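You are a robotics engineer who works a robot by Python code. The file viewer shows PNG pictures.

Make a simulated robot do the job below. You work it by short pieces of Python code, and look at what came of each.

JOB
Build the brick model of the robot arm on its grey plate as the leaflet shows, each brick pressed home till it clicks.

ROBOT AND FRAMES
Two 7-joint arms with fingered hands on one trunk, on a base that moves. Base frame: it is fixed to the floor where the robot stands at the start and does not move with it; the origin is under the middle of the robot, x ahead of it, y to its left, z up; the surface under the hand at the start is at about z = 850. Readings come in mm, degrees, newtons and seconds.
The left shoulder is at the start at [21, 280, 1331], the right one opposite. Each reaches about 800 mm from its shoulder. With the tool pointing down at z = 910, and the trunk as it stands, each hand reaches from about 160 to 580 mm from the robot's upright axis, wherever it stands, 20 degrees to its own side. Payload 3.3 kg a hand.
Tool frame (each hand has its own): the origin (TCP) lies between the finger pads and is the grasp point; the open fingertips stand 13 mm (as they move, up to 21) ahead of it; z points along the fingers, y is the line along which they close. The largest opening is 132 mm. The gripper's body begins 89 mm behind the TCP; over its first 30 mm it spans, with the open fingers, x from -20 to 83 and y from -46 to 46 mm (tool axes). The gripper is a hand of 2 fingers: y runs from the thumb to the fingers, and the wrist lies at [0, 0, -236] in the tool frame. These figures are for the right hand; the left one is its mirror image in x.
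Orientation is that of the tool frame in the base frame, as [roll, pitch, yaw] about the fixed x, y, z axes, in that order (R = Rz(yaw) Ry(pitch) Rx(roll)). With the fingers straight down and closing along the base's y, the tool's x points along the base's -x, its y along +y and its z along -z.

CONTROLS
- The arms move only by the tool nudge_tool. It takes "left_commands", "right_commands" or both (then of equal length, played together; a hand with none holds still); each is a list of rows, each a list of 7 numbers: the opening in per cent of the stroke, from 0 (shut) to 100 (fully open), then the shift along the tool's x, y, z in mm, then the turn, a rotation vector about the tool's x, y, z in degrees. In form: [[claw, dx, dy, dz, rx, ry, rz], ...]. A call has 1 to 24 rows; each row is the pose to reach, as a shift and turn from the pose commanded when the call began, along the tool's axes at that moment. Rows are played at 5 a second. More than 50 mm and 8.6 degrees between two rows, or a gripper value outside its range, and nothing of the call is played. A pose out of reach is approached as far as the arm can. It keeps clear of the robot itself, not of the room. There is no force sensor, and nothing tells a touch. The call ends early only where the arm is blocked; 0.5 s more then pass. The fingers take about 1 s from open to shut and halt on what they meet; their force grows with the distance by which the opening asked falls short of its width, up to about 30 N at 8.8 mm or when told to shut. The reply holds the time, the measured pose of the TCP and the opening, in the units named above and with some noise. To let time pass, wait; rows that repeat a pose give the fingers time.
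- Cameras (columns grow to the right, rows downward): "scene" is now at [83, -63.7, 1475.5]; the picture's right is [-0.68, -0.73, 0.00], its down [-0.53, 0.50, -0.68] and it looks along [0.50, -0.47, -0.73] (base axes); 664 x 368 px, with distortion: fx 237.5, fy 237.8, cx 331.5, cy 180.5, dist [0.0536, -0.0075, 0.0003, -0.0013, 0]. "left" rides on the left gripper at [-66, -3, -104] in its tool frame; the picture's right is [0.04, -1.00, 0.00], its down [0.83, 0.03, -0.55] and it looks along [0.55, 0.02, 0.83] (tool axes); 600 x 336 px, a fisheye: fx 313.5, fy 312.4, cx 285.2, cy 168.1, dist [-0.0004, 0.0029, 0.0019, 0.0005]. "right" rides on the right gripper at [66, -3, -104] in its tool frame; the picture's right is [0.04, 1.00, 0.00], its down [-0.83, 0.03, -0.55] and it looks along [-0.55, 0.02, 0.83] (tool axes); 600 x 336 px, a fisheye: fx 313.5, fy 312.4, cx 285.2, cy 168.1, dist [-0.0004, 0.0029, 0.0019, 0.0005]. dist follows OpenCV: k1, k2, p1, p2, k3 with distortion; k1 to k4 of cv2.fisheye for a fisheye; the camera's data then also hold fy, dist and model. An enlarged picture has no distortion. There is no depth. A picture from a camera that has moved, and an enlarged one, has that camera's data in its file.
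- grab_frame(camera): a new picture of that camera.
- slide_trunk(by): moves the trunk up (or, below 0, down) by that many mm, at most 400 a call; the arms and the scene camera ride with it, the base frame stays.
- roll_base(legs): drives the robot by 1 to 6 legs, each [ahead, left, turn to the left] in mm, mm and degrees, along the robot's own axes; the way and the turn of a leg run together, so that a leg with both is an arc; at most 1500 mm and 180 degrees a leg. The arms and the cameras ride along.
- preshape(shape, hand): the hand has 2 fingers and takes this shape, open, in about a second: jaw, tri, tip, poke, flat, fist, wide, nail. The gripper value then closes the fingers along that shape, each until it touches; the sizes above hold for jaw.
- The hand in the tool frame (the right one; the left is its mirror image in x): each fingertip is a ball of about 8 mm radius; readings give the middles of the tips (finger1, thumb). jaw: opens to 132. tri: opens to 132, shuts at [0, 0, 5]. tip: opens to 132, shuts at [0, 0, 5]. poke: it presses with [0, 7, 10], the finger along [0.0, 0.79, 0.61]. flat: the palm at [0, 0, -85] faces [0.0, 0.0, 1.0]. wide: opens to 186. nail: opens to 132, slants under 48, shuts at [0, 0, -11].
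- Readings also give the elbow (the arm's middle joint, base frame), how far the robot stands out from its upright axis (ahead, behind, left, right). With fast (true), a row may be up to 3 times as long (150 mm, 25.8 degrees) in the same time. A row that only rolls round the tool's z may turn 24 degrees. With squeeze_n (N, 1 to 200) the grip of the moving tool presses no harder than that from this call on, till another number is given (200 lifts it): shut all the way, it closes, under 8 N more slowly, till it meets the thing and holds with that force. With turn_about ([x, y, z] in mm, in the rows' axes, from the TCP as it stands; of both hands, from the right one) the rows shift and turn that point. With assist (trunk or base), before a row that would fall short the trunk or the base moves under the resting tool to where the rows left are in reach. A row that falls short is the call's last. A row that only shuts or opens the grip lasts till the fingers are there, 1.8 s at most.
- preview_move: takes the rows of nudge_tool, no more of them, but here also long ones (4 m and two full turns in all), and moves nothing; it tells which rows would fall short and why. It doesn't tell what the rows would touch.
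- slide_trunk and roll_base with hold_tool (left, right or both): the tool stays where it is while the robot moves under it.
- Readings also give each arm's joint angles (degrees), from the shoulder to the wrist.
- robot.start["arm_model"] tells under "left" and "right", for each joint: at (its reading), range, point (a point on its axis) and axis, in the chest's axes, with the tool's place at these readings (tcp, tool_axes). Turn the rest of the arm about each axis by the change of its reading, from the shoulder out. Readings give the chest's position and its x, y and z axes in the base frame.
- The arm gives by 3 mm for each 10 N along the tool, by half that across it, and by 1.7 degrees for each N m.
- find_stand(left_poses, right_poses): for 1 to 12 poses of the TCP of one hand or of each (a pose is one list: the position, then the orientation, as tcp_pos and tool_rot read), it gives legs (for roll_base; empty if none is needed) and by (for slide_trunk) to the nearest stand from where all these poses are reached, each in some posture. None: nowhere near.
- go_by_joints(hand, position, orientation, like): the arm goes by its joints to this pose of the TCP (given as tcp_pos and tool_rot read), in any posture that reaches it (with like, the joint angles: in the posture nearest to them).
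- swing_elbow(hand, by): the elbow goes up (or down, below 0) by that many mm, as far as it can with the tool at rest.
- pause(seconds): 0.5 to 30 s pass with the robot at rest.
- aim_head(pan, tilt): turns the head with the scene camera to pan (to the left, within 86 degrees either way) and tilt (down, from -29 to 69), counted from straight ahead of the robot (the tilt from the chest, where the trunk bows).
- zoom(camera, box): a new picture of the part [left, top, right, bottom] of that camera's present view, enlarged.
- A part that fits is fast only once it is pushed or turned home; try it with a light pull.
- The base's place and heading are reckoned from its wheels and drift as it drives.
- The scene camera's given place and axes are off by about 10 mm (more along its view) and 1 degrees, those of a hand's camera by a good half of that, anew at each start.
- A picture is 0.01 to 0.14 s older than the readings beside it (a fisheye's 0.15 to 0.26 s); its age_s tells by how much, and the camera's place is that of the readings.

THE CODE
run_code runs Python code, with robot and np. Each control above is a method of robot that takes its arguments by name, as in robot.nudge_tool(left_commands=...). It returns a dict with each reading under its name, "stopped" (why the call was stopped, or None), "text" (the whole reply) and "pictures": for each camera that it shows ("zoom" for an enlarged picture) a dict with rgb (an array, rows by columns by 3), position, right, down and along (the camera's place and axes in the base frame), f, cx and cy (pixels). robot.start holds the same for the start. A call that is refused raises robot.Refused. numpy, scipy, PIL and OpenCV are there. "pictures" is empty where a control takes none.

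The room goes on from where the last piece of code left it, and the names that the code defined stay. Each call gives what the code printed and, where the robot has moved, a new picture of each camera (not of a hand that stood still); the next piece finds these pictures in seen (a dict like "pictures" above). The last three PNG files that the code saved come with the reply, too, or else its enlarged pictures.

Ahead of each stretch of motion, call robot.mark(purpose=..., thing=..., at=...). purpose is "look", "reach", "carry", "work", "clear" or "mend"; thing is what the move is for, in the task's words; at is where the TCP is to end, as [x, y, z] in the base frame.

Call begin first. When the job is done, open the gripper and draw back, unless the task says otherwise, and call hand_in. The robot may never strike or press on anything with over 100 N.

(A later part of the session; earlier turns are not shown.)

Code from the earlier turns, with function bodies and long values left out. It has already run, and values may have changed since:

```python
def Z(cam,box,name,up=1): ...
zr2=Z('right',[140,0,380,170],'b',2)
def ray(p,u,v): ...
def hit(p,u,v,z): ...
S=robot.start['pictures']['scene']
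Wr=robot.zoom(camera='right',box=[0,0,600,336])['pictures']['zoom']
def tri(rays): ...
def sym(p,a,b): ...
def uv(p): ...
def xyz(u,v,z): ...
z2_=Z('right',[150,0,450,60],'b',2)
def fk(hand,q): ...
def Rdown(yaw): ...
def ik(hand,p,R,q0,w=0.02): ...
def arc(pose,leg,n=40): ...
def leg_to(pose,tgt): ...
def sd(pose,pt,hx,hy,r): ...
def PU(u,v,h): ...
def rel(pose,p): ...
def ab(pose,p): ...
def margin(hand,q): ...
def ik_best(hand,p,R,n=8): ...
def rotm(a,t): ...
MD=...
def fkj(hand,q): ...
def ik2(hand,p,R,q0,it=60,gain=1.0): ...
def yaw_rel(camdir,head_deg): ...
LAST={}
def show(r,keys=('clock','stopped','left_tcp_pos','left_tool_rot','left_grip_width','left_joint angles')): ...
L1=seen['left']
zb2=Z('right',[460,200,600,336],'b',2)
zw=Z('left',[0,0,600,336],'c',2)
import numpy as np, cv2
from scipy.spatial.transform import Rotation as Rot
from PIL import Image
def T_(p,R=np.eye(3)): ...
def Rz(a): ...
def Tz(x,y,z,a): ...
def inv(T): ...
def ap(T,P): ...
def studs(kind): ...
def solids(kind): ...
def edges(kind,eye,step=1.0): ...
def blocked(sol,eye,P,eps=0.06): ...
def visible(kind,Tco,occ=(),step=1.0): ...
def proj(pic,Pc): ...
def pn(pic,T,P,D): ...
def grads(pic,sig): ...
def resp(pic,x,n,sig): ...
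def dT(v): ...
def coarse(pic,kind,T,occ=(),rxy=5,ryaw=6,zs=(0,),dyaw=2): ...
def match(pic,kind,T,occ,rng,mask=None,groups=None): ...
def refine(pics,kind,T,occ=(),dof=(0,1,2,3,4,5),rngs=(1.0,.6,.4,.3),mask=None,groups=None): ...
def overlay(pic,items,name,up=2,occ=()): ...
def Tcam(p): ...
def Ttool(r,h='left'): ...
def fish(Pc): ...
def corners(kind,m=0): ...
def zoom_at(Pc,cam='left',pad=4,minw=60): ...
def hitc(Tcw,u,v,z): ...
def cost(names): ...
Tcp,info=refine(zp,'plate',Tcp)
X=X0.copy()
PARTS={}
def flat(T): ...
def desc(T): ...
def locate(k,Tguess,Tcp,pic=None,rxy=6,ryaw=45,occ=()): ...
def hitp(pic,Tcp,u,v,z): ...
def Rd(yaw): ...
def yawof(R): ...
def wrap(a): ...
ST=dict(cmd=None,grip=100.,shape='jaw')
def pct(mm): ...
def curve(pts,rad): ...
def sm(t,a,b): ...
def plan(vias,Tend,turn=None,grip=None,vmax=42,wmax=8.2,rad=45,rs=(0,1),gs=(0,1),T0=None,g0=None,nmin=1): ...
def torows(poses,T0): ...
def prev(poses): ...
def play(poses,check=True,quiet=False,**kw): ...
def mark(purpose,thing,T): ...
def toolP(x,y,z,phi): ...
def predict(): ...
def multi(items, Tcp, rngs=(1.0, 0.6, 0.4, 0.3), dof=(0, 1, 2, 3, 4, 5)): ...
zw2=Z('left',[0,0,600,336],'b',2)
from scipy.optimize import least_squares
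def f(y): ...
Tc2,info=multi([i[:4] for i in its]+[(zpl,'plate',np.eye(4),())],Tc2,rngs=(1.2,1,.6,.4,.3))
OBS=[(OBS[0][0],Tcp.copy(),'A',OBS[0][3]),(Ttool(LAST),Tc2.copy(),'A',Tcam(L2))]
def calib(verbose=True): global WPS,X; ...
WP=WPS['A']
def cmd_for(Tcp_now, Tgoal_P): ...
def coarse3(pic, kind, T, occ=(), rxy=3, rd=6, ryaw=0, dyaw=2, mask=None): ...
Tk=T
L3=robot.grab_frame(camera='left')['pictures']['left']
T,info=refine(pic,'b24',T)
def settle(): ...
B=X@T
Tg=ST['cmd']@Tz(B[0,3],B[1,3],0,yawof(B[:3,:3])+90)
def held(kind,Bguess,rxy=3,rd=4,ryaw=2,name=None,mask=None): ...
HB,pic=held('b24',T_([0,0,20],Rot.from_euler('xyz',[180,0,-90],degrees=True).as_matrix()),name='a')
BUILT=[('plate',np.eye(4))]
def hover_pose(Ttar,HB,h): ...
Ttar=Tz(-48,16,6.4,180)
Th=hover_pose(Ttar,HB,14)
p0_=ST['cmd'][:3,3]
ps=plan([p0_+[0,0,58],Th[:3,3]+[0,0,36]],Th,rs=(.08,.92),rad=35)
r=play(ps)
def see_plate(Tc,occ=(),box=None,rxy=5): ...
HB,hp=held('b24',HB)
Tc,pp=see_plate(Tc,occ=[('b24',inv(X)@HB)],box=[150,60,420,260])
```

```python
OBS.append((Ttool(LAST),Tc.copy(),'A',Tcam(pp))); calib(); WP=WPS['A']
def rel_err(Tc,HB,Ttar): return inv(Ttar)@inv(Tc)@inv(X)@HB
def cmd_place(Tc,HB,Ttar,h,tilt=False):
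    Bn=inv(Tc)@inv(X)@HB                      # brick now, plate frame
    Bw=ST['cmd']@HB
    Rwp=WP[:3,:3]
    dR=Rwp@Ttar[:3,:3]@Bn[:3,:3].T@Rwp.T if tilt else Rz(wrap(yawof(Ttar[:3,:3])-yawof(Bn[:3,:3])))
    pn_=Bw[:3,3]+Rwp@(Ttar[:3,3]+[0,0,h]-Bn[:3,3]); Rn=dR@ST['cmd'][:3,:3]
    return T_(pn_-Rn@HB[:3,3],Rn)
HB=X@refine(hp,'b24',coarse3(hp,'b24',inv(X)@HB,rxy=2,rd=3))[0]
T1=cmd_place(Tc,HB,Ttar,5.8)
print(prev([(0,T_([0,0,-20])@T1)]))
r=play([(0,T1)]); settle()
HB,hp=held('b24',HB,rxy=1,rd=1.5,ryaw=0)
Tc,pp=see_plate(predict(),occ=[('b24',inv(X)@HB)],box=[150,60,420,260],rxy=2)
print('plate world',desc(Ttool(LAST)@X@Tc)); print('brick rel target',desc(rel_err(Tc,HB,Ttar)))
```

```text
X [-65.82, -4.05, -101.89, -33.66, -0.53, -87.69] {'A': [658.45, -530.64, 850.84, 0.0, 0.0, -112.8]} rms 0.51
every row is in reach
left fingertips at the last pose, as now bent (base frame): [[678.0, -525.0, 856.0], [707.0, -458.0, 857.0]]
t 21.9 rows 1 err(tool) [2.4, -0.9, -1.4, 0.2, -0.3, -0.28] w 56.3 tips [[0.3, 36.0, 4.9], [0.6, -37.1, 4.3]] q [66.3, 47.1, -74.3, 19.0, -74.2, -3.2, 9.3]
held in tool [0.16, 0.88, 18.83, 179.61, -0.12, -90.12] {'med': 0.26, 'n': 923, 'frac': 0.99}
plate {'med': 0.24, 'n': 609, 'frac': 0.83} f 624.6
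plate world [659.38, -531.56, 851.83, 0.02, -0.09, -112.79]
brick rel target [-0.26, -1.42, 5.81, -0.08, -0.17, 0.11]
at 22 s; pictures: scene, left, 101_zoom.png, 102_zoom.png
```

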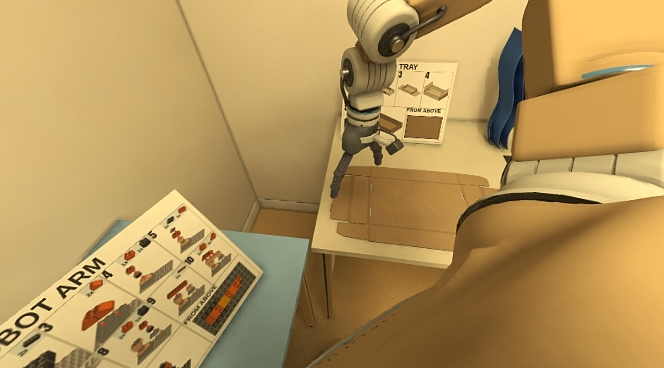

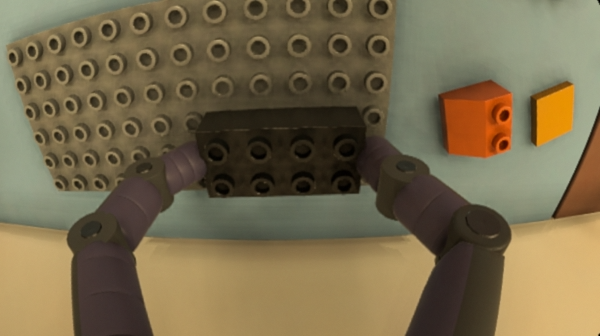

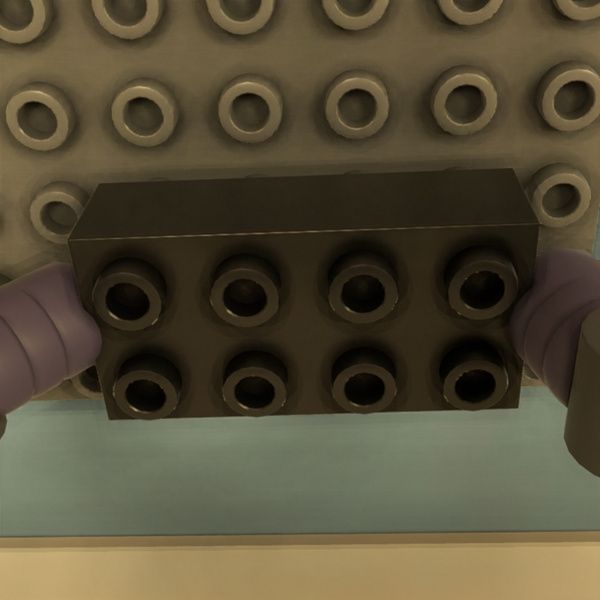

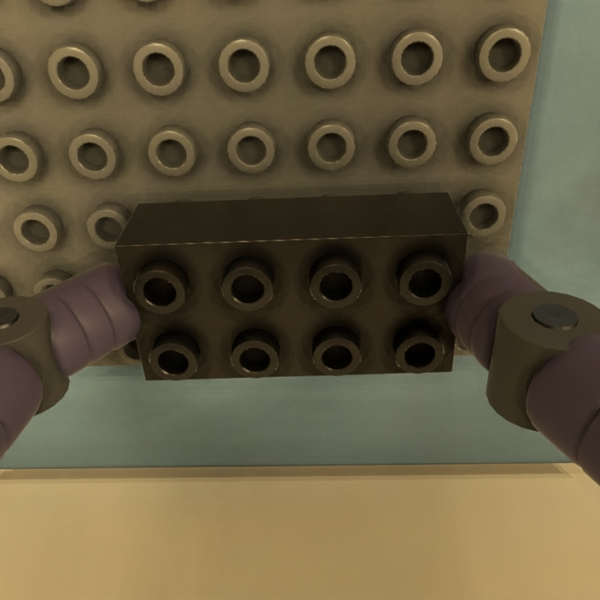

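```python
def measure(kind,Ttar,box=[150,60,420,260],rxy=2,name=None):
    global HB,Tc,pp,hp
    HB,hp=held(kind,HB,rxy=1.5,rd=4.5,ryaw=0)
    Tc,pp=see_plate(predict(),occ=[(kind,inv(X)@HB)],box=box,rxy=rxy)
    E=rel_err(Tc,HB,Ttar); print('plate world',desc(Ttool(LAST)@X@Tc)); print('brick rel target',desc(E),' cmd-read',desc(inv(ST['cmd'])@Ttool(LAST)))
    if name: overlay(pp,[('plate',Tc),(kind,inv(X)@HB)],name)
    return E
T1=cmd_place(Tc,HB,Ttar,5.0); T2=cmd_place(Tc,HB,Ttar,1.5)
r=play([(0,T1),(0,T2)]); settle(); E=measure('b24',Ttar,name='a')
```

```text
t 23.1 rows 2 err(tool) [1.75, -1.18, -2.0, 0.2, -0.3, -0.39] w 56.3 tips [[0.3, 36.0, 4.9], [0.6, -37.1, 4.3]] q [65.8, 47.4, -75.1, 20.3, -73.6, -2.4, 10.4]
held in tool [0.21, 0.98, 18.43, 179.49, -0.14, -90.26] {'med': 0.26, 'n': 924, 'frac': 0.99}
plate {'med': 0.22, 'n': 640, 'frac': 0.84} f 624.6
plate world [659.46, -530.18, 850.53, -0.06, 0.0, -112.83]
brick rel target [-1.02, 0.1, 3.75, -0.28, -0.16, -0.11]  cmd-read [1.71, -1.27, -1.9, 0.3, -0.3, 0.01]
at 24 s; pictures: scene, a.png
```

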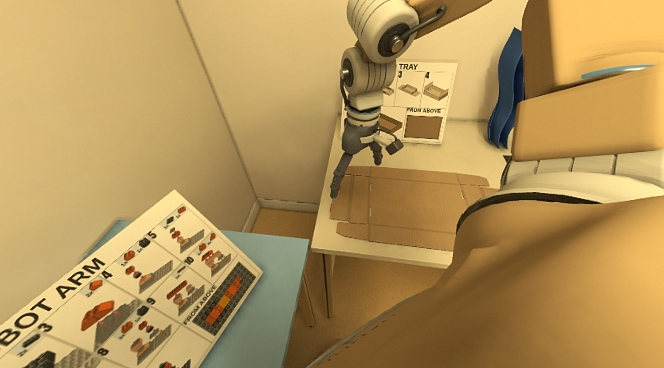

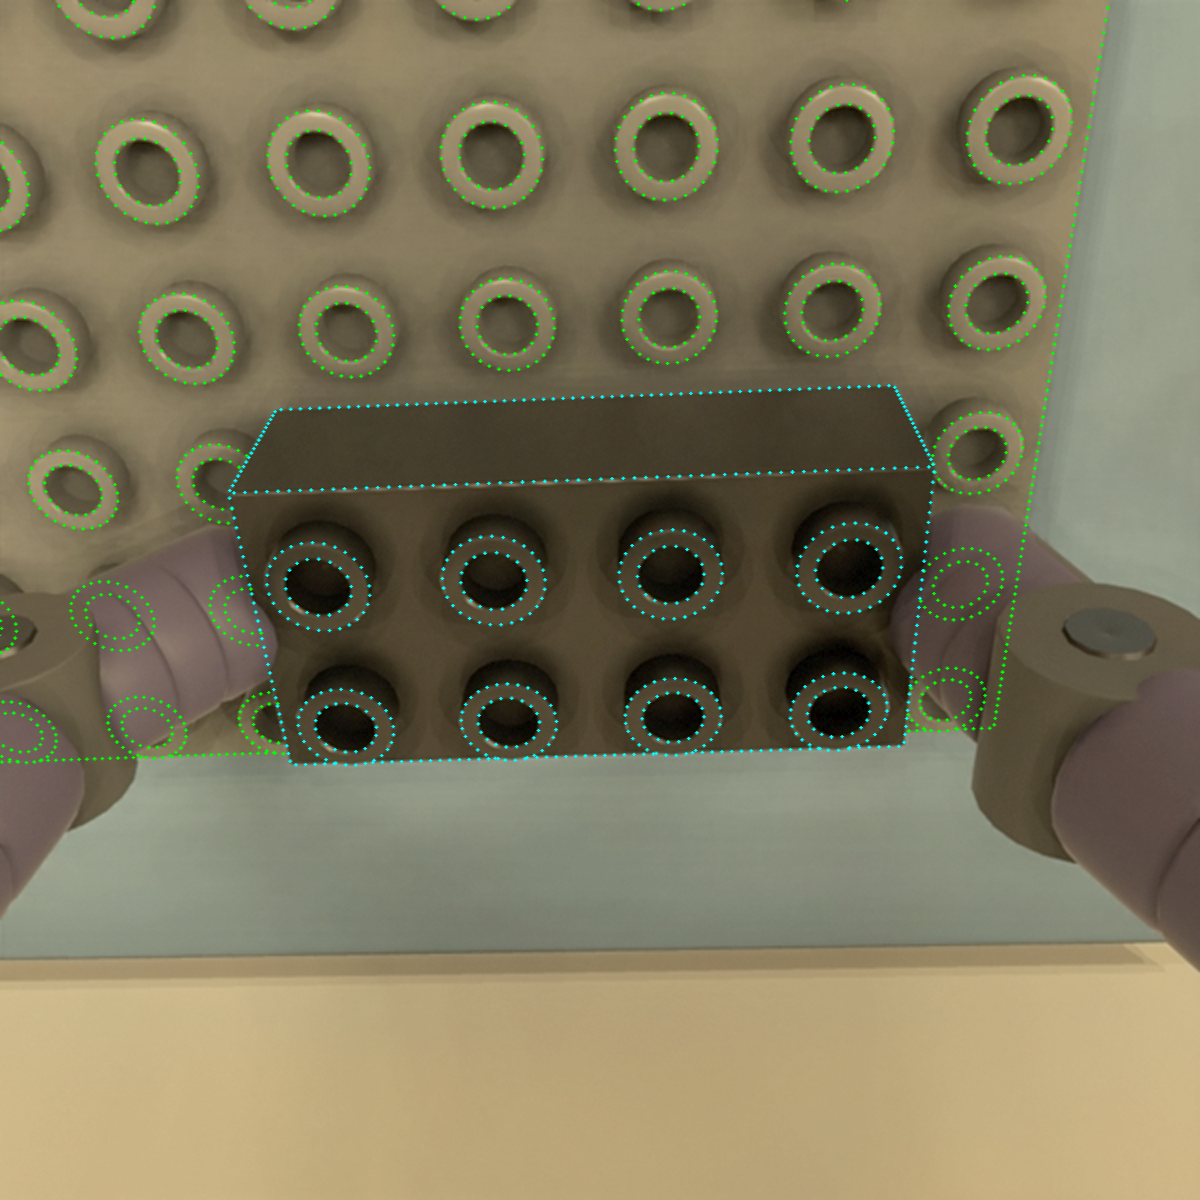

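```python
T1=cmd_place(Tc,HB,Ttar,3.75); T2=cmd_place(Tc,HB,Ttar,0.0)
r=play([(0,T1),(0,T2)]); settle(); E=measure('b24',Ttar,name='a')
```

```text
t 24.5 rows 2 err(tool) [1.84, -1.0, -4.16, 0.2, -0.2, 0.02] w 56.3 tips [[0.3, 36.0, 4.9], [0.6, -37.1, 4.3]] q [66.7, 45.5, -78.6, 16.1, -72.8, 0.9, 8.8]
held in tool [0.03, 1.03, 18.04, 179.88, -0.15, -90.13] {'med': 0.27, 'n': 923, 'frac': 0.99}
plate {'med': 0.22, 'n': 616, 'frac': 0.84} f 624.6
plate world [658.73, -530.18, 850.33, -0.1, 0.08, -112.99]
brick rel target [-0.02, -0.42, 2.79, -0.03, -0.07, -0.08]  cmd-read [1.75, -0.96, -4.16, 0.3, -0.2, 0.12]
at 25 s; pictures: scene, a.png
```

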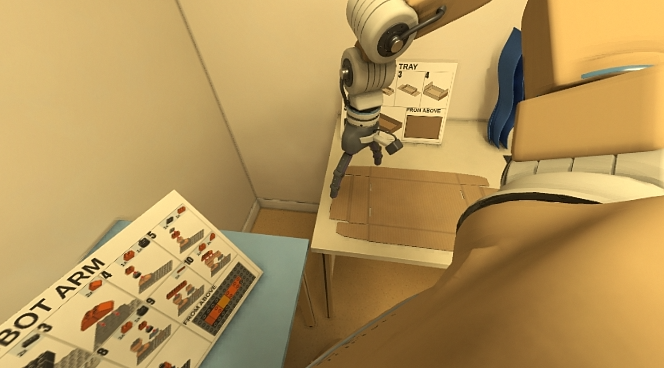

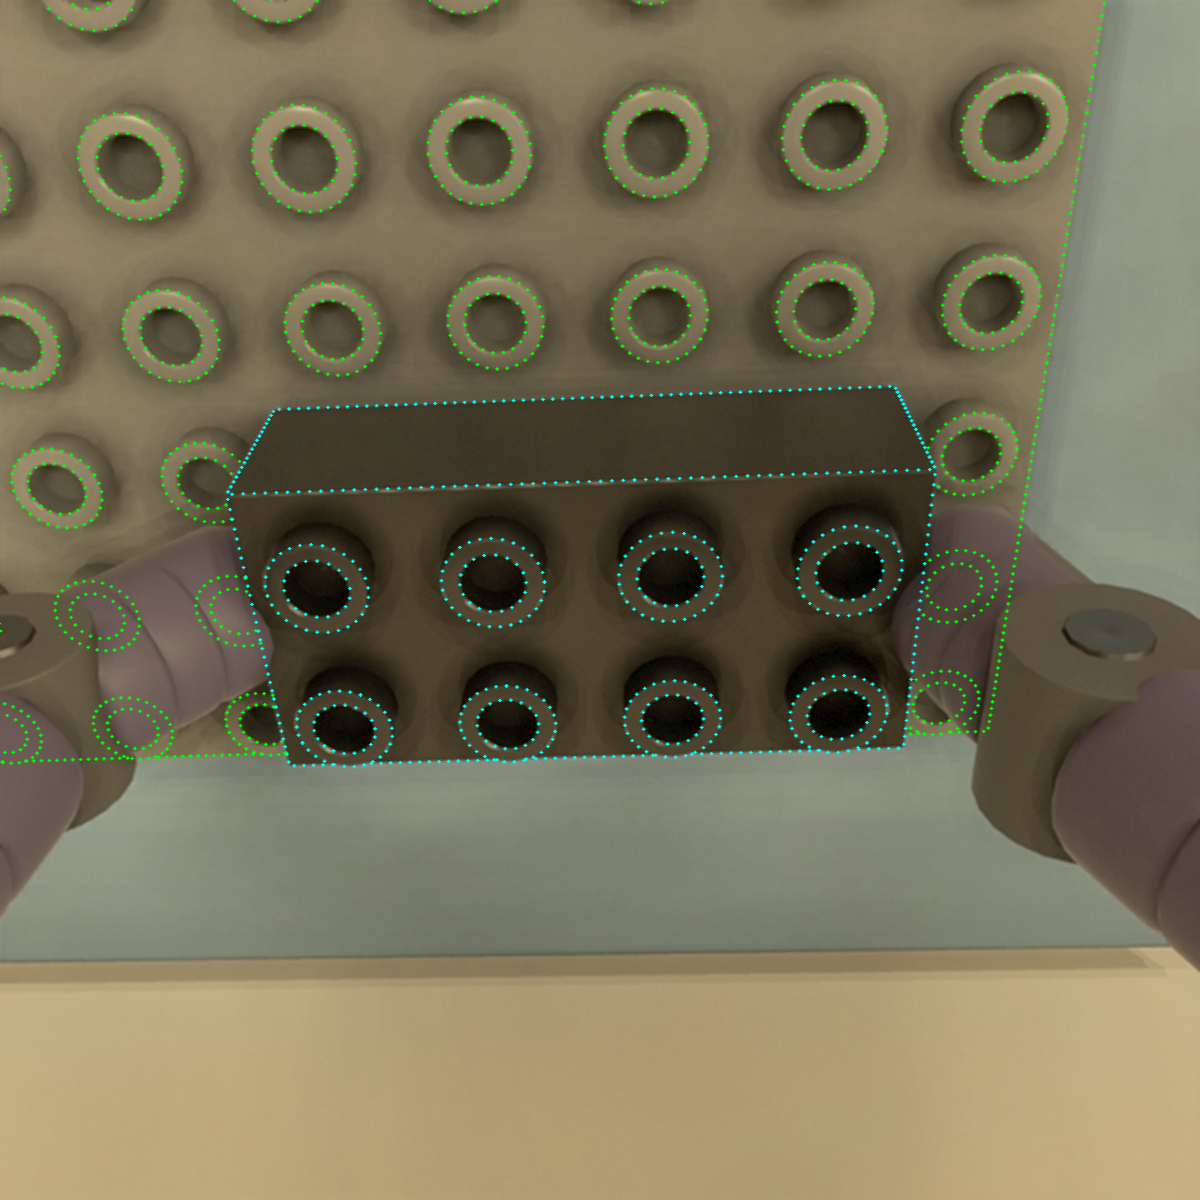

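```python
mark('work','black 2x4 brick',hover_pose(Ttar,HB,0))
T1=T_([0,0,-2.5])@ST['cmd']; T2=T_([0,0,-5])@ST['cmd']
r=play([(0,T1),(0,T2)]); settle(); E=measure('b24',Ttar,name='a')
```

```text
t 25.7 rows 2 err(tool) [2.85, -0.67, -6.46, 0.2, 0.0, 0.02] w 56.3 tips [[0.3, 36.0, 4.9], [-0.1, -35.4, 3.5]] q [66.9, 44.3, -82.5, 14.6, -71.6, 4.4, 9.7]
held in tool [-0.01, 1.05, 17.57, -179.99, -0.12, -90.1] {'med': 0.24, 'n': 917, 'frac': 0.98}
plate {'med': 0.22, 'n': 655, 'frac': 0.84} f 624.6
plate world [659.66, -530.98, 851.1, -0.15, -0.1, -113.0]
brick rel target [-0.01, -0.38, -0.04, -0.14, -0.18, 0.0]  cmd-read [2.85, -0.67, -6.46, 0.2, 0.0, 0.02]
at 26 s; pictures: scene, left, a.png
```

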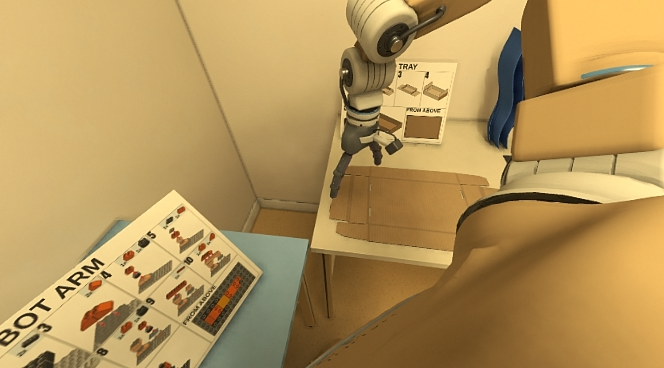

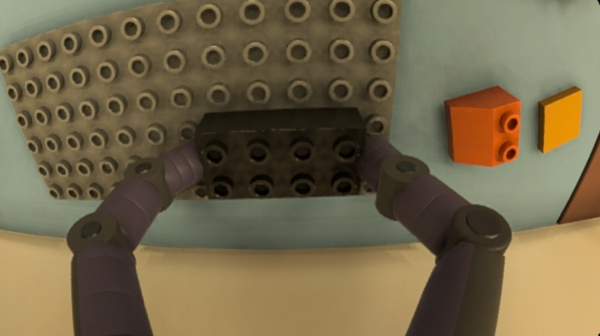

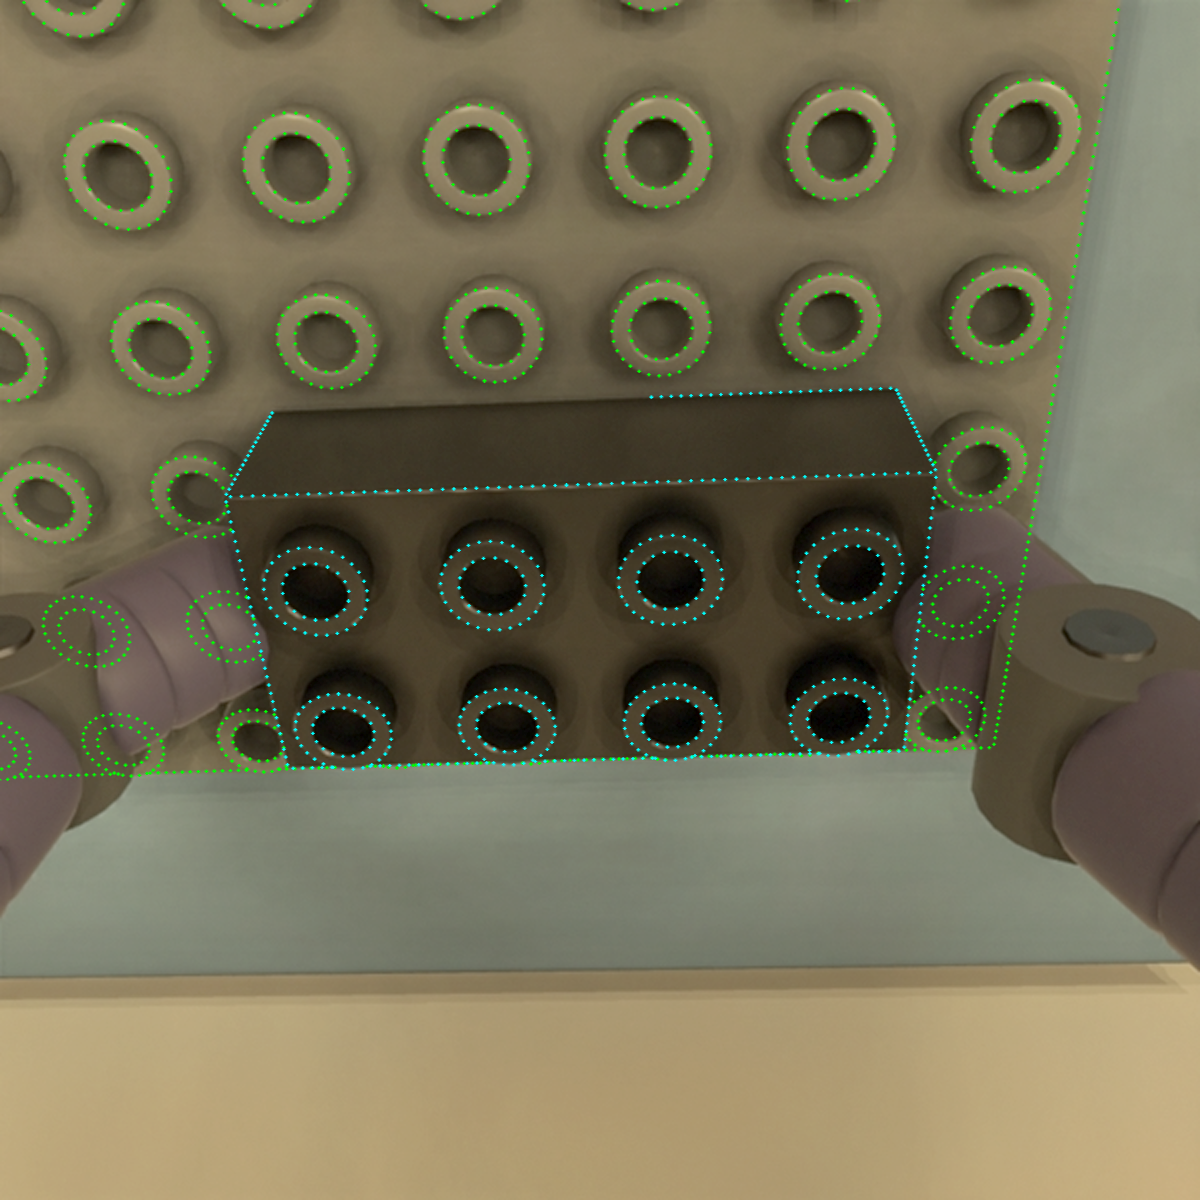

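```python
T1=T_([0,0,5])@ST['cmd']; T2=T_([0,0,9.3])@ST['cmd']
r=play([(0,T1),(0,T2)]); settle(); E=measure('b24',Ttar,name='a',rxy=3)
```

```text
t 27.1 rows 2 err(tool) [1.77, 0.88, 1.44, 0.2, -0.2, 0.22] w 56.3 tips [[0.3, 36.0, 4.9], [-0.1, -35.4, 3.5]] q [66.1, 47.8, -78.4, 21.8, -72.7, 0.1, 12.0]
held in tool [0.1, 1.05, 18.62, 179.6, 0.05, -90.11] {'med': 0.24, 'n': 927, 'frac': 0.99}
plate {'med': 0.25, 'n': 677, 'frac': 0.86} f 624.6
plate world [657.96, -531.66, 851.42, -0.17, 0.01, -113.2]
brick rel target [-0.02, -0.4, 0.1, -0.37, -0.25, 0.01]  cmd-read [1.69, 0.7, 1.24, 0.2, -0.2, 0.22]
at 28 s; pictures: scene, a.png
```

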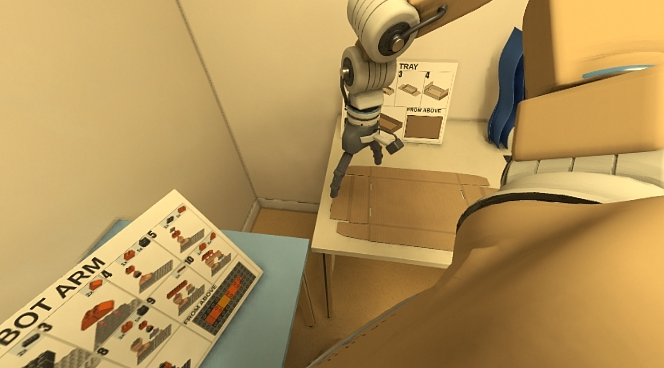

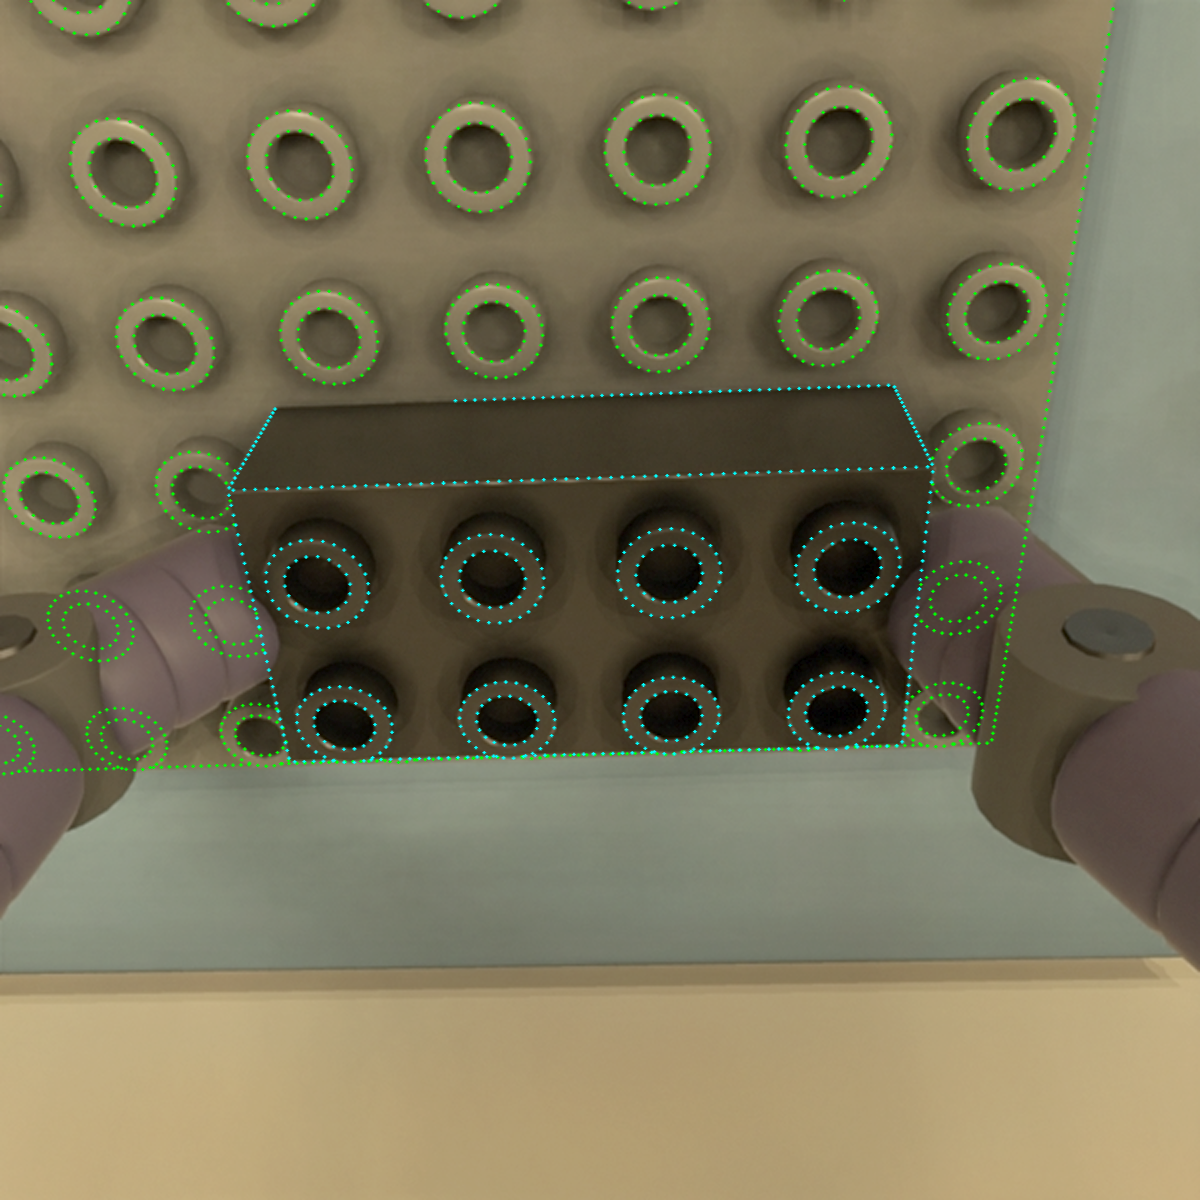

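```python
BUILT.append(('b24',Ttar.copy())); PARTS.pop('k24')
S2=robot.grab_frame(camera='scene')['pictures']['scene']
iW=inv(WP)
def P_(p): return ap(iW,np.array(p,float)).round(1)
TR,e=tri([ray(S2,176,190),ray(zb2,703/2,465/2),ray(S,510,94)]); print('leaflet TR',P_(TR),e)
print('leaflet TL',P_([472.3,-593.8,1125]),'BL',P_(hit(L1,181,222,852)),'BR',P_(hit(S2,263,272,851)),'foot',P_(hit(L1,321,245,852)))
zs=Z('scene',[280,225,400,345],'a',2)
print('blue leg',P_(hit(S2,312,326,0)),'desk leg',P_(hit(S2,330,316,0)),'table FR',P_(hit(S2,309,239,851)),'edge',P_(hit(S2,284,366,851)),'desk corner',P_(hit(S2,312,248,851)))
print('front edge by left cam',hitp(zw2,Tc2,133/2,530/2,0),hitp(zw2,Tc2,345/2,718/2,0),hitp(zw,Tcp,89/2,350/2,0),hitp(zw,Tcp,350/2,665/2,0))
bx,by,bh=LAST['robot x, y, heading']; print('base',P_([bx,by,0]),bh-yawof(WP[:3,:3]))
# remaining near parts from the start picture of the right camera
Tc0=inv(Tcam(zr2))@WP
its0=[]
for n in ('o22','s2','s3','blue','white'):
    k,To=PARTS[n]; T=coarse3(zr2,k,Tc0@To,rxy=9,rd=6); T,info=refine(zr2,k,T,dof=(0,1,2,5)); its0.append((zr2,k,To,(),T))
def f(y):
    Tn=dT(y)@Tc0; return np.concatenate([(proj(zr2,ap(Tn@To,corners(k)))-proj(zr2,ap(T,corners(k)))).ravel() for pic,k,To,oc,T in its0])
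Tc0=dT(least_squares(f,np.zeros(6),loss='soft_l1').x)@Tc0; Tc0,info=multi([i[:4] for i in its0],Tc0); print(info)
for n,(k,a,b,h,ry) in dict(br2=('b22',622,728,19,45),s1=('slope',325,575,15,180),kp=('p22',463,326,6,45)).items():
    p=hitp(zr2,Tc0,a/2,b/2,h); Tp,info,pic,T=locate(k,Tz(p[0],p[1],0,0),Tc0,pic=zr2,ryaw=ry); PARTS[n]=(k,Tp); print(n,desc(Tp),info)
overlay(zr2,[(k,Tc0@T) for k,T in PARTS.values()],'b');
```

```text
leaflet TR [ 536.9 -265.7  261.9] [18.3, 4.6, 15.8]
leaflet TL [ 130.4 -147.1  274.2] BL [  84.5 -274.4    1.2] BR [ 4.927e+02 -4.217e+02  2.000e-01] foot [148.7 -93.8   1.2]
a 756.0 304.9 -140.6 (370, 664, 3)
blue leg [ 564.1 -491.2 -850.8] desk leg [ 621.4 -580.7 -850.8] table FR [ 6.002e+02 -5.228e+02  2.000e-01] edge [ 3.144e+02 -5.261e+02  2.000e-01] desk corner [ 5.735e+02 -5.365e+02  2.000e-01]
front edge by left cam [-267.84100159 -499.59542237    0.        ] [ -67.54103929 -505.7936546     0.        ] [-267.07072867 -499.25066337    0.        ] [  89.53928557 -513.0938495     0.        ]
base [ 158.1 -650.1 -850.8] 49.79592026090614
{'med': 0.32, 'n': 2585}
br2 [-33.22, -326.32, 0.0, 0.0, 0.0, -11.15] {'med': 0.21, 'n': 550, 'frac': 0.89}
s1 [45.21, -328.33, 0.0, 0.0, 0.0, 178.69] {'med': 0.25, 'n': 492, 'frac': 0.98}
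kp [31.8, -394.22, 0.0, 0.0, 0.0, -31.73] {'med': 0.17, 'n': 497, 'frac': 0.96}
at 28 s; pictures: a.png, b.png
```

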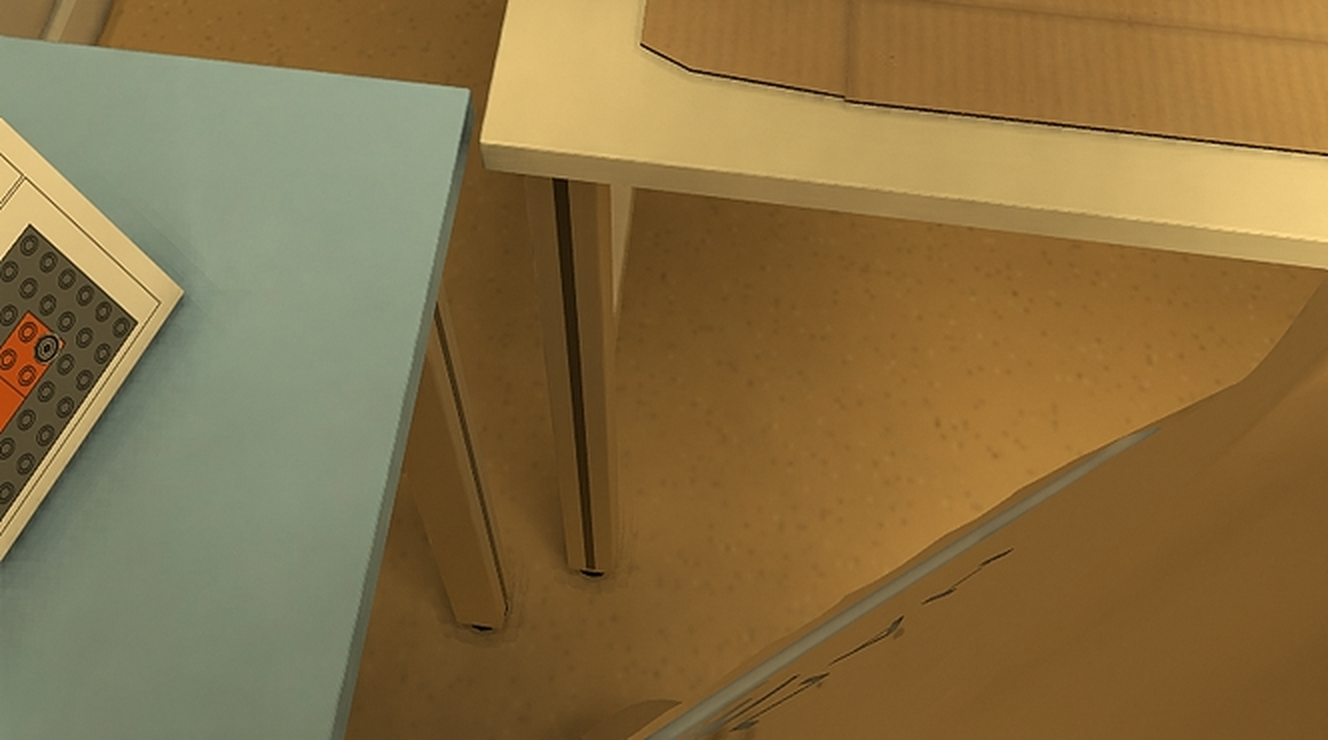

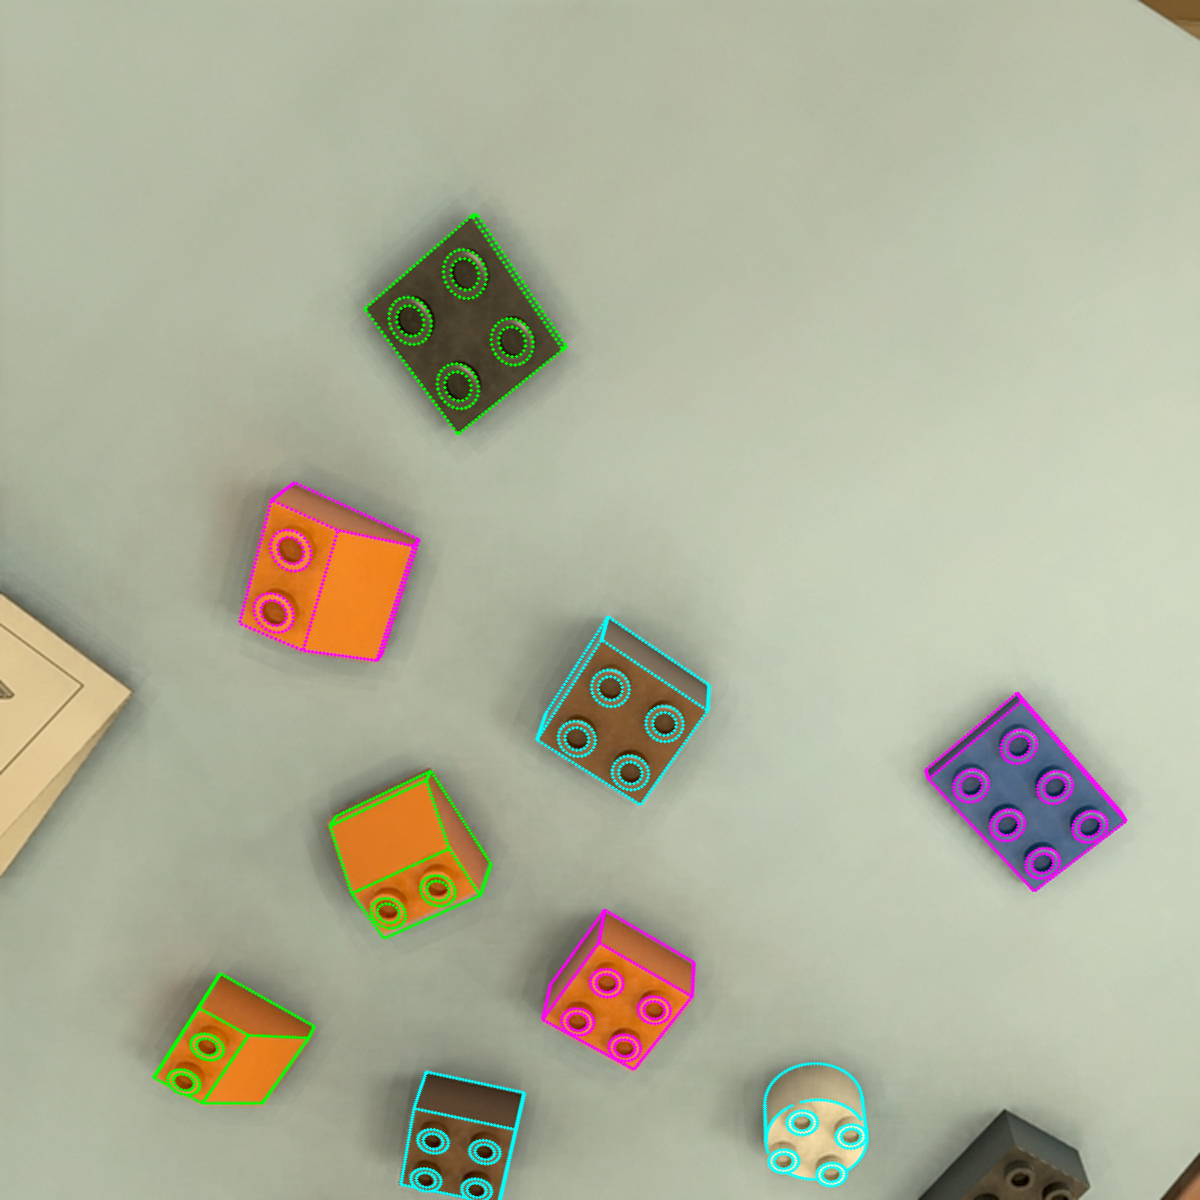

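```python
E_=np.array([hitp(Wr,Tc0,u/2,v/2,0) for u,v in [(823,473),(44,0)]]+[hitp(z2_,Tc0,u/2,v/2,0) for u,v in [(327,0),(1200,568)]]); print(E_.round(1))
cf=np.polyfit(E_[:,0],E_[:,1],1); print(cf,np.polyval(cf,[158,230,300]))
print('leaflet BL',hitp(zr2,Tc0,131/2,692/2,1))
Rw=robot.zoom(camera='right',box=[0,0,600,336])['pictures']['zoom']; Image.fromarray(Rw['rgb']).resize((1200,1200),Image.LANCZOS).save('a.png')
def chest_of(st,dz=0): return Tz(st[0],st[1],1330-851+dz,st[2])@T_([5,0,0])
def solveP(st,pt,camang,dz=0,q0=None):
    C=inv(chest_of(st,dz)); p=ap(C,np.array(pt,float)); R=Rd(camang-180-st[2])
    q=np.array([27,83,-65,107,-55,-16,0.]) if q0 is None else q0
    rg=MD['left'][5]; sv=rg[6].copy(); rg[6]=[-400,400]
    p0,R0,_,_=fkj('left',q); y0=yawof(R0); dy=wrap(yawof(R)-y0)
    for s in np.linspace(0,1,6)[1:]:
        q,e=ik2('left',p0+(p-p0)*s,Rd(y0+dy*s),q,it=15 if s<1 else 40)
    rg[6]=sv; mm=np.minimum(q-rg[:,0],rg[:,1]-q)[:6]
    return q,e,mm
keyp=dict(k24b=(493,-12,19),r2=(392,-24,17),tile=(-204,5,10),s4=(-142,10,16),o23=(-189,-91,16),blue=(-144,-346,10),white=(-137,-225,16),kp=(32,-394,10),s1=(45,-328,16),blk=(-48,-16,15),top=(-48,0,190),top2=(48,0,190))
for st in [(200,-655,25),(230,-650,20),(215,-645,12),(180,-640,5),(260,-655,28)]:
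    pose=(st[0],st[1],np.radians(st[2]))
    print(st,'col',round(min(sd(pose,(x,np.polyval(cf,x)),97,92,15) for x in range(0,500,5))),'legs',[round(sd(pose,o,285,270,80)) for o in [(545,-505),(545,-465),(600,-565),(600,-605),(-220,-470)]])
    out=[]
    for n,pt in keyp.items():
        q,e,mm=solveP(st,pt,270); out.append('%s:%s'%(n,'%d(j%d)'%(mm.min(),mm.argmin()+1) if e<1.5 else 'X%d'%e))
    print('   ',' '.join(out))
```

```text
[[-265.1 -501.8    0. ]
 [ 380.  -505.3    0. ]
 [  65.9 -510.3    0. ]
 [-203.9 -503.1    0. ]]
[-6.62260549e-03 -5.05148453e+02] [-506.19482472 -506.67165232 -507.1352347 ]
leaflet BL [  87.5147866  -275.28221061    1.        ]
(200, -655, 25) col 29 legs [91, 108, 116, 99, 103]
    k24b:X152 r2:14(j4) tile:11(j4) s4:37(j3) o23:30(j3) blue:19(j5) white:32(j3) kp:2(j4) s1:3(j4) blk:48(j2) top:22(j2) top2:28(j2)
(230, -650, 20) col 28 legs [61, 74, 92, 78, 125]
    k24b:X3 r2:15(j5) tile:X6 s4:17(j4) o23:19(j5) blue:12(j5) white:23(j5) kp:8(j4) s1:6(j4) blk:36(j3) top:17(j2) top2:19(j2)
(215, -645, 12) col 31 legs [67, 75, 108, 100, 118]
    k24b:17(j4) r2:17(j5) tile:X12 s4:0(j4) o23:11(j1) blue:8(j5) white:14(j5) kp:8(j5) s1:8(j4) blk:30(j3) top:15(j2) top2:13(j2)
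(180, -640, 5) col 34 legs [90, 94, 140, 136, 99]
    k24b:13(j5) r2:20(j5) tile:X8 s4:0(j4) o23:9(j1) blue:6(j5) white:11(j5) kp:6(j1) s1:8(j4) blk:28(j5) top:12(j2) top2:11(j2)
(260, -655, 28) col 26 legs [37, 56, 57, 39, 159]
    k24b:X112 r2:13(j5) tile:X14 s4:21(j4) o23:29(j5) blue:18(j5) white:30(j3) kp:7(j4) s1:6(j4) blk:50(j2) top:24(j2) top2:28(j2)
at 28 s; pictures: a.png
```

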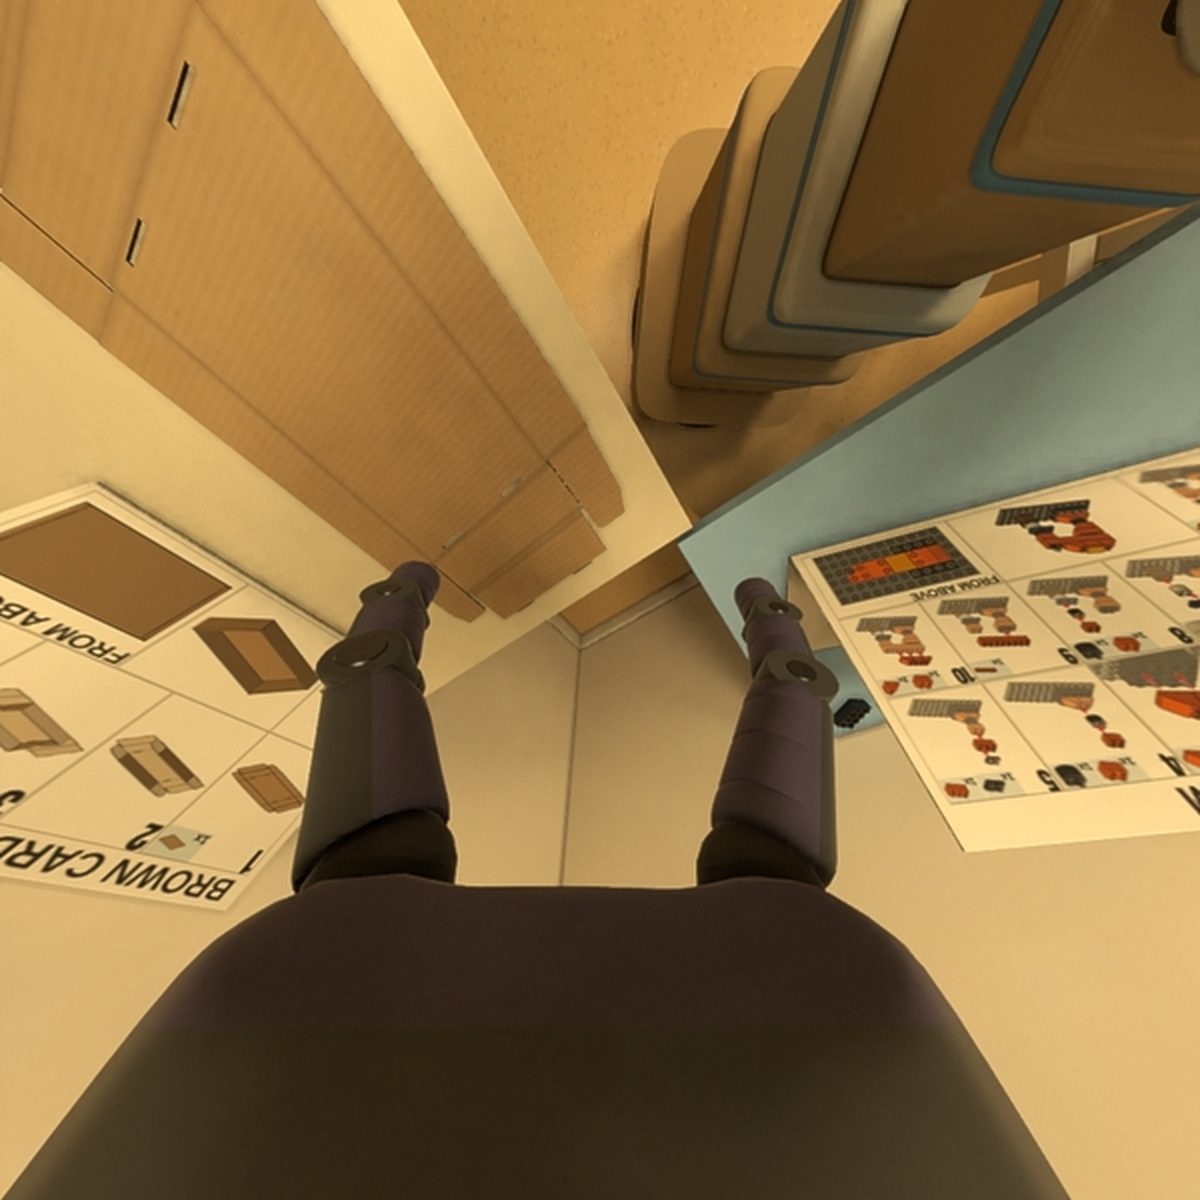

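```python
LF=np.array([[86,-275,0],[493,-418,0],[535,-275,268],[131,-140,274]],float)
LFP=np.array([(LF[0]*(1-a)+LF[1]*a)*(1-b)+(LF[3]*(1-a)+LF[2]*a)*b for a in np.linspace(0,1,44) for b in np.linspace(0,1,32)])
def segd(P,a,b):
    d=b-a; t=np.clip((P-a)@d/(d@d),0,1); return np.linalg.norm(P-a-t[:,None]*d,axis=1).min()
def clear(q,C,w=40):
    p,R,pts,_=fkj('left',q); pts=ap(C,pts); T=C@T_(p,R); t=lambda *v: ap(T,np.array(v,float))
    segs=dict(upper=(pts[1],pts[3],60),fore=(pts[3],pts[4],52),wrist=(pts[4],pts[5],52),hand=(pts[5],t(0,0,-110),48),cam=(t(0,0,-130),t(-70,0,-108),22),
      f1=(t(0,38,-89),t(0,52,-35),14),f2=(t(0,-38,-89),t(0,-52,-35),14),f1b=(t(0,52,-35),t(0,w/2+8,5),12),f2b=(t(0,-52,-35),t(0,-w/2-8,5),12))
    c={k:segd(LFP,a,b)-r for k,(a,b,r) in segs.items()}; wl={k:103-max(a[1],b[1])-r for k,(a,b,r) in segs.items()}
    k=min(c,key=c.get); k2=min(wl,key=wl.get); return 'leaflet %s %d, wall %s %d'%(k,c[k],k2,wl[k2])
stA=(158.1,-650.1,np.radians(49.8)); s1_=(192,-662,np.radians(31)); stB=(230,-642,np.radians(16))
legsB=[[float(x) for x in leg_to(stA,s1_)],[float(x) for x in leg_to(s1_,stB)]]; print(legsB)
path=arc(stA,legsB[0],10); path+=arc(path[-1],legsB[1],10)
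print('col',[round(min(sd(p,(x,-507),97,92,15) for x in range(0,500,5))) for p in [stA]+path[::2]+[path[-1]]],'legs',[round(min(sd(p,o,285,270,80) for p in path)) for o in [(545,-505),(545,-465),(600,-565),(-220,-470)]])
stBd=(230,-642,16)
for n,pt in keyp.items():
    q,e,mm=solveP(stBd,pt,270); print(n,q.round(),round(e,1),clear(q,chest_of(stBd)))
qn=np.array(LAST['left_joint angles'])
q,e,mm=solveP((158.1,-650.1,49.8),(-15,-25,105),345,q0=qn); print(q.round(),e)
for p in path[::3]+[path[-1]]:
    C=chest_of((p[0],p[1],np.degrees(p[2]))); print(ap(C,fkj('left',q)[0]).round(),clear(q,C,84))
```

```text
[[18.2, -31.2, -18.8], [42.9, 3.2, -15.0]]
col [16, 16, 18, 21, 25, 29, 30, 28, 25, 24, 23, 23] legs [56, 67, 91, 108]
k24b [  72.   34. -114.   21.  -62.   25.   70.] 0.0 leaflet upper 71, wall wrist 62
r2 [ 55.  66. -77.  68. -68.  -6.  74.] 0.0 leaflet upper 84, wall fore 67
tile [-60.  57. -27.  17.   1.  55.  46.] 10.6 leaflet upper 119, wall wrist 54
s4 [-53.  57. -66.   7.  51.  48. 101.] 0.0 leaflet upper 117, wall wrist 40
o23 [ -50.   65. -113.   41.   69.   -0.  101.] 0.0 leaflet upper 122, wall fore 141
blue [ -53.   56. -105.   96.   74.  -21.   40.] 0.0 leaflet upper 132, wall upper 231
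white [ -42.   73. -113.   92.   67.  -14.   60.] 0.0 leaflet upper 109, wall upper 171
kp [-54.  52. -80. 133.  75. -43.  -3.] 0.0 leaflet f1 107, wall upper 249
s1 [-34.  71. -98. 136.  66. -43.  20.] 0.0 leaflet f1b 43, wall upper 172
blk [  -9.   92. -116.   75.   36.   15.   83.] 0.0 leaflet fore 131, wall wrist 66
top [  25.  131. -112.   92.  -10.   34.   54.] 0.0 leaflet cam 171, wall wrist 50
top2 [ 28. 132. -91. 103. -30.  25.  59.] 0.0 leaflet cam 89, wall wrist 50
[  88.   64. -106.   73.  -73.    4.  125.] 1.98127847311003e-13
[  9. -20. 105.] leaflet cam 105, wall f1 59
[ 82. -11. 105.] leaflet hand 89, wall f1 52
[156.  -9. 105.] leaflet hand 85, wall f1 52
[230. -14. 105.] leaflet hand 102, wall f1 60
[291. -12. 105.] leaflet hand 123, wall f1 60
[353. -15. 105.] leaflet upper 136, wall f1 65
[414. -23. 105.] leaflet upper 138, wall wrist 73
[434. -26. 105.] leaflet upper 138, wall wrist 77
at 28 s; pictures: none, as the robot has not moved
```

```python
Tq=toolP(-15,-25,105,165)
mark('clear','black 2x4 brick',Tq)
T0=ST['cmd'].copy()
ps=[(pct(76),T_([0,0,-1.5])@T0)]+plan([T0[:3,3]+[0,0,50]],Tq,grip=pct(84),rs=(.2,1),gs=(0,.2),T0=T0,g0=pct(76),rad=25)
r=play(ps)
mark('reach','second black 2x4 brick',ap(WP,np.array([493,-12,20.])))
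r=robot.roll_base(legs=legsB); show(r,('clock','stopped','left_tcp_pos','left_tool_rot','robot x, y, heading','left_joint angles'))
bx,by,bh=LAST['robot x, y, heading']; print('base',P_([bx,by,0]),bh-yawof(WP[:3,:3]),'tool',desc(inv(WP)@Ttool(LAST)))
```

```text
t 30.7 rows 13 err(tool) [1.35, 0.07, 0.24, 0.0, 0.2, -0.2] w 83.0 tips [[0.6, 50.1, 4.8], [-0.5, -49.9, 5.1]] q [71.2, 64.4, -75.2, 69.2, -84.8, -6.9, 118.7]
clock 33.4 | stopped None | tcp_pos [458.9, -931.8, 954.7] | tool_rot [-179.9, -0.3, 17.5] | robot x, y, heading [-27.1, -494.3, -98.0] | joint angles [71.2, 64.3, -75.2, 68.8, -84.7, -6.8, 118.3]
base [ 232.1 -646.1 -850.8] 14.795920260906144 tool [447.15, -28.54, 103.86, -179.9, -0.3, 130.3]
at 33 s; pictures: scene, right, left
```

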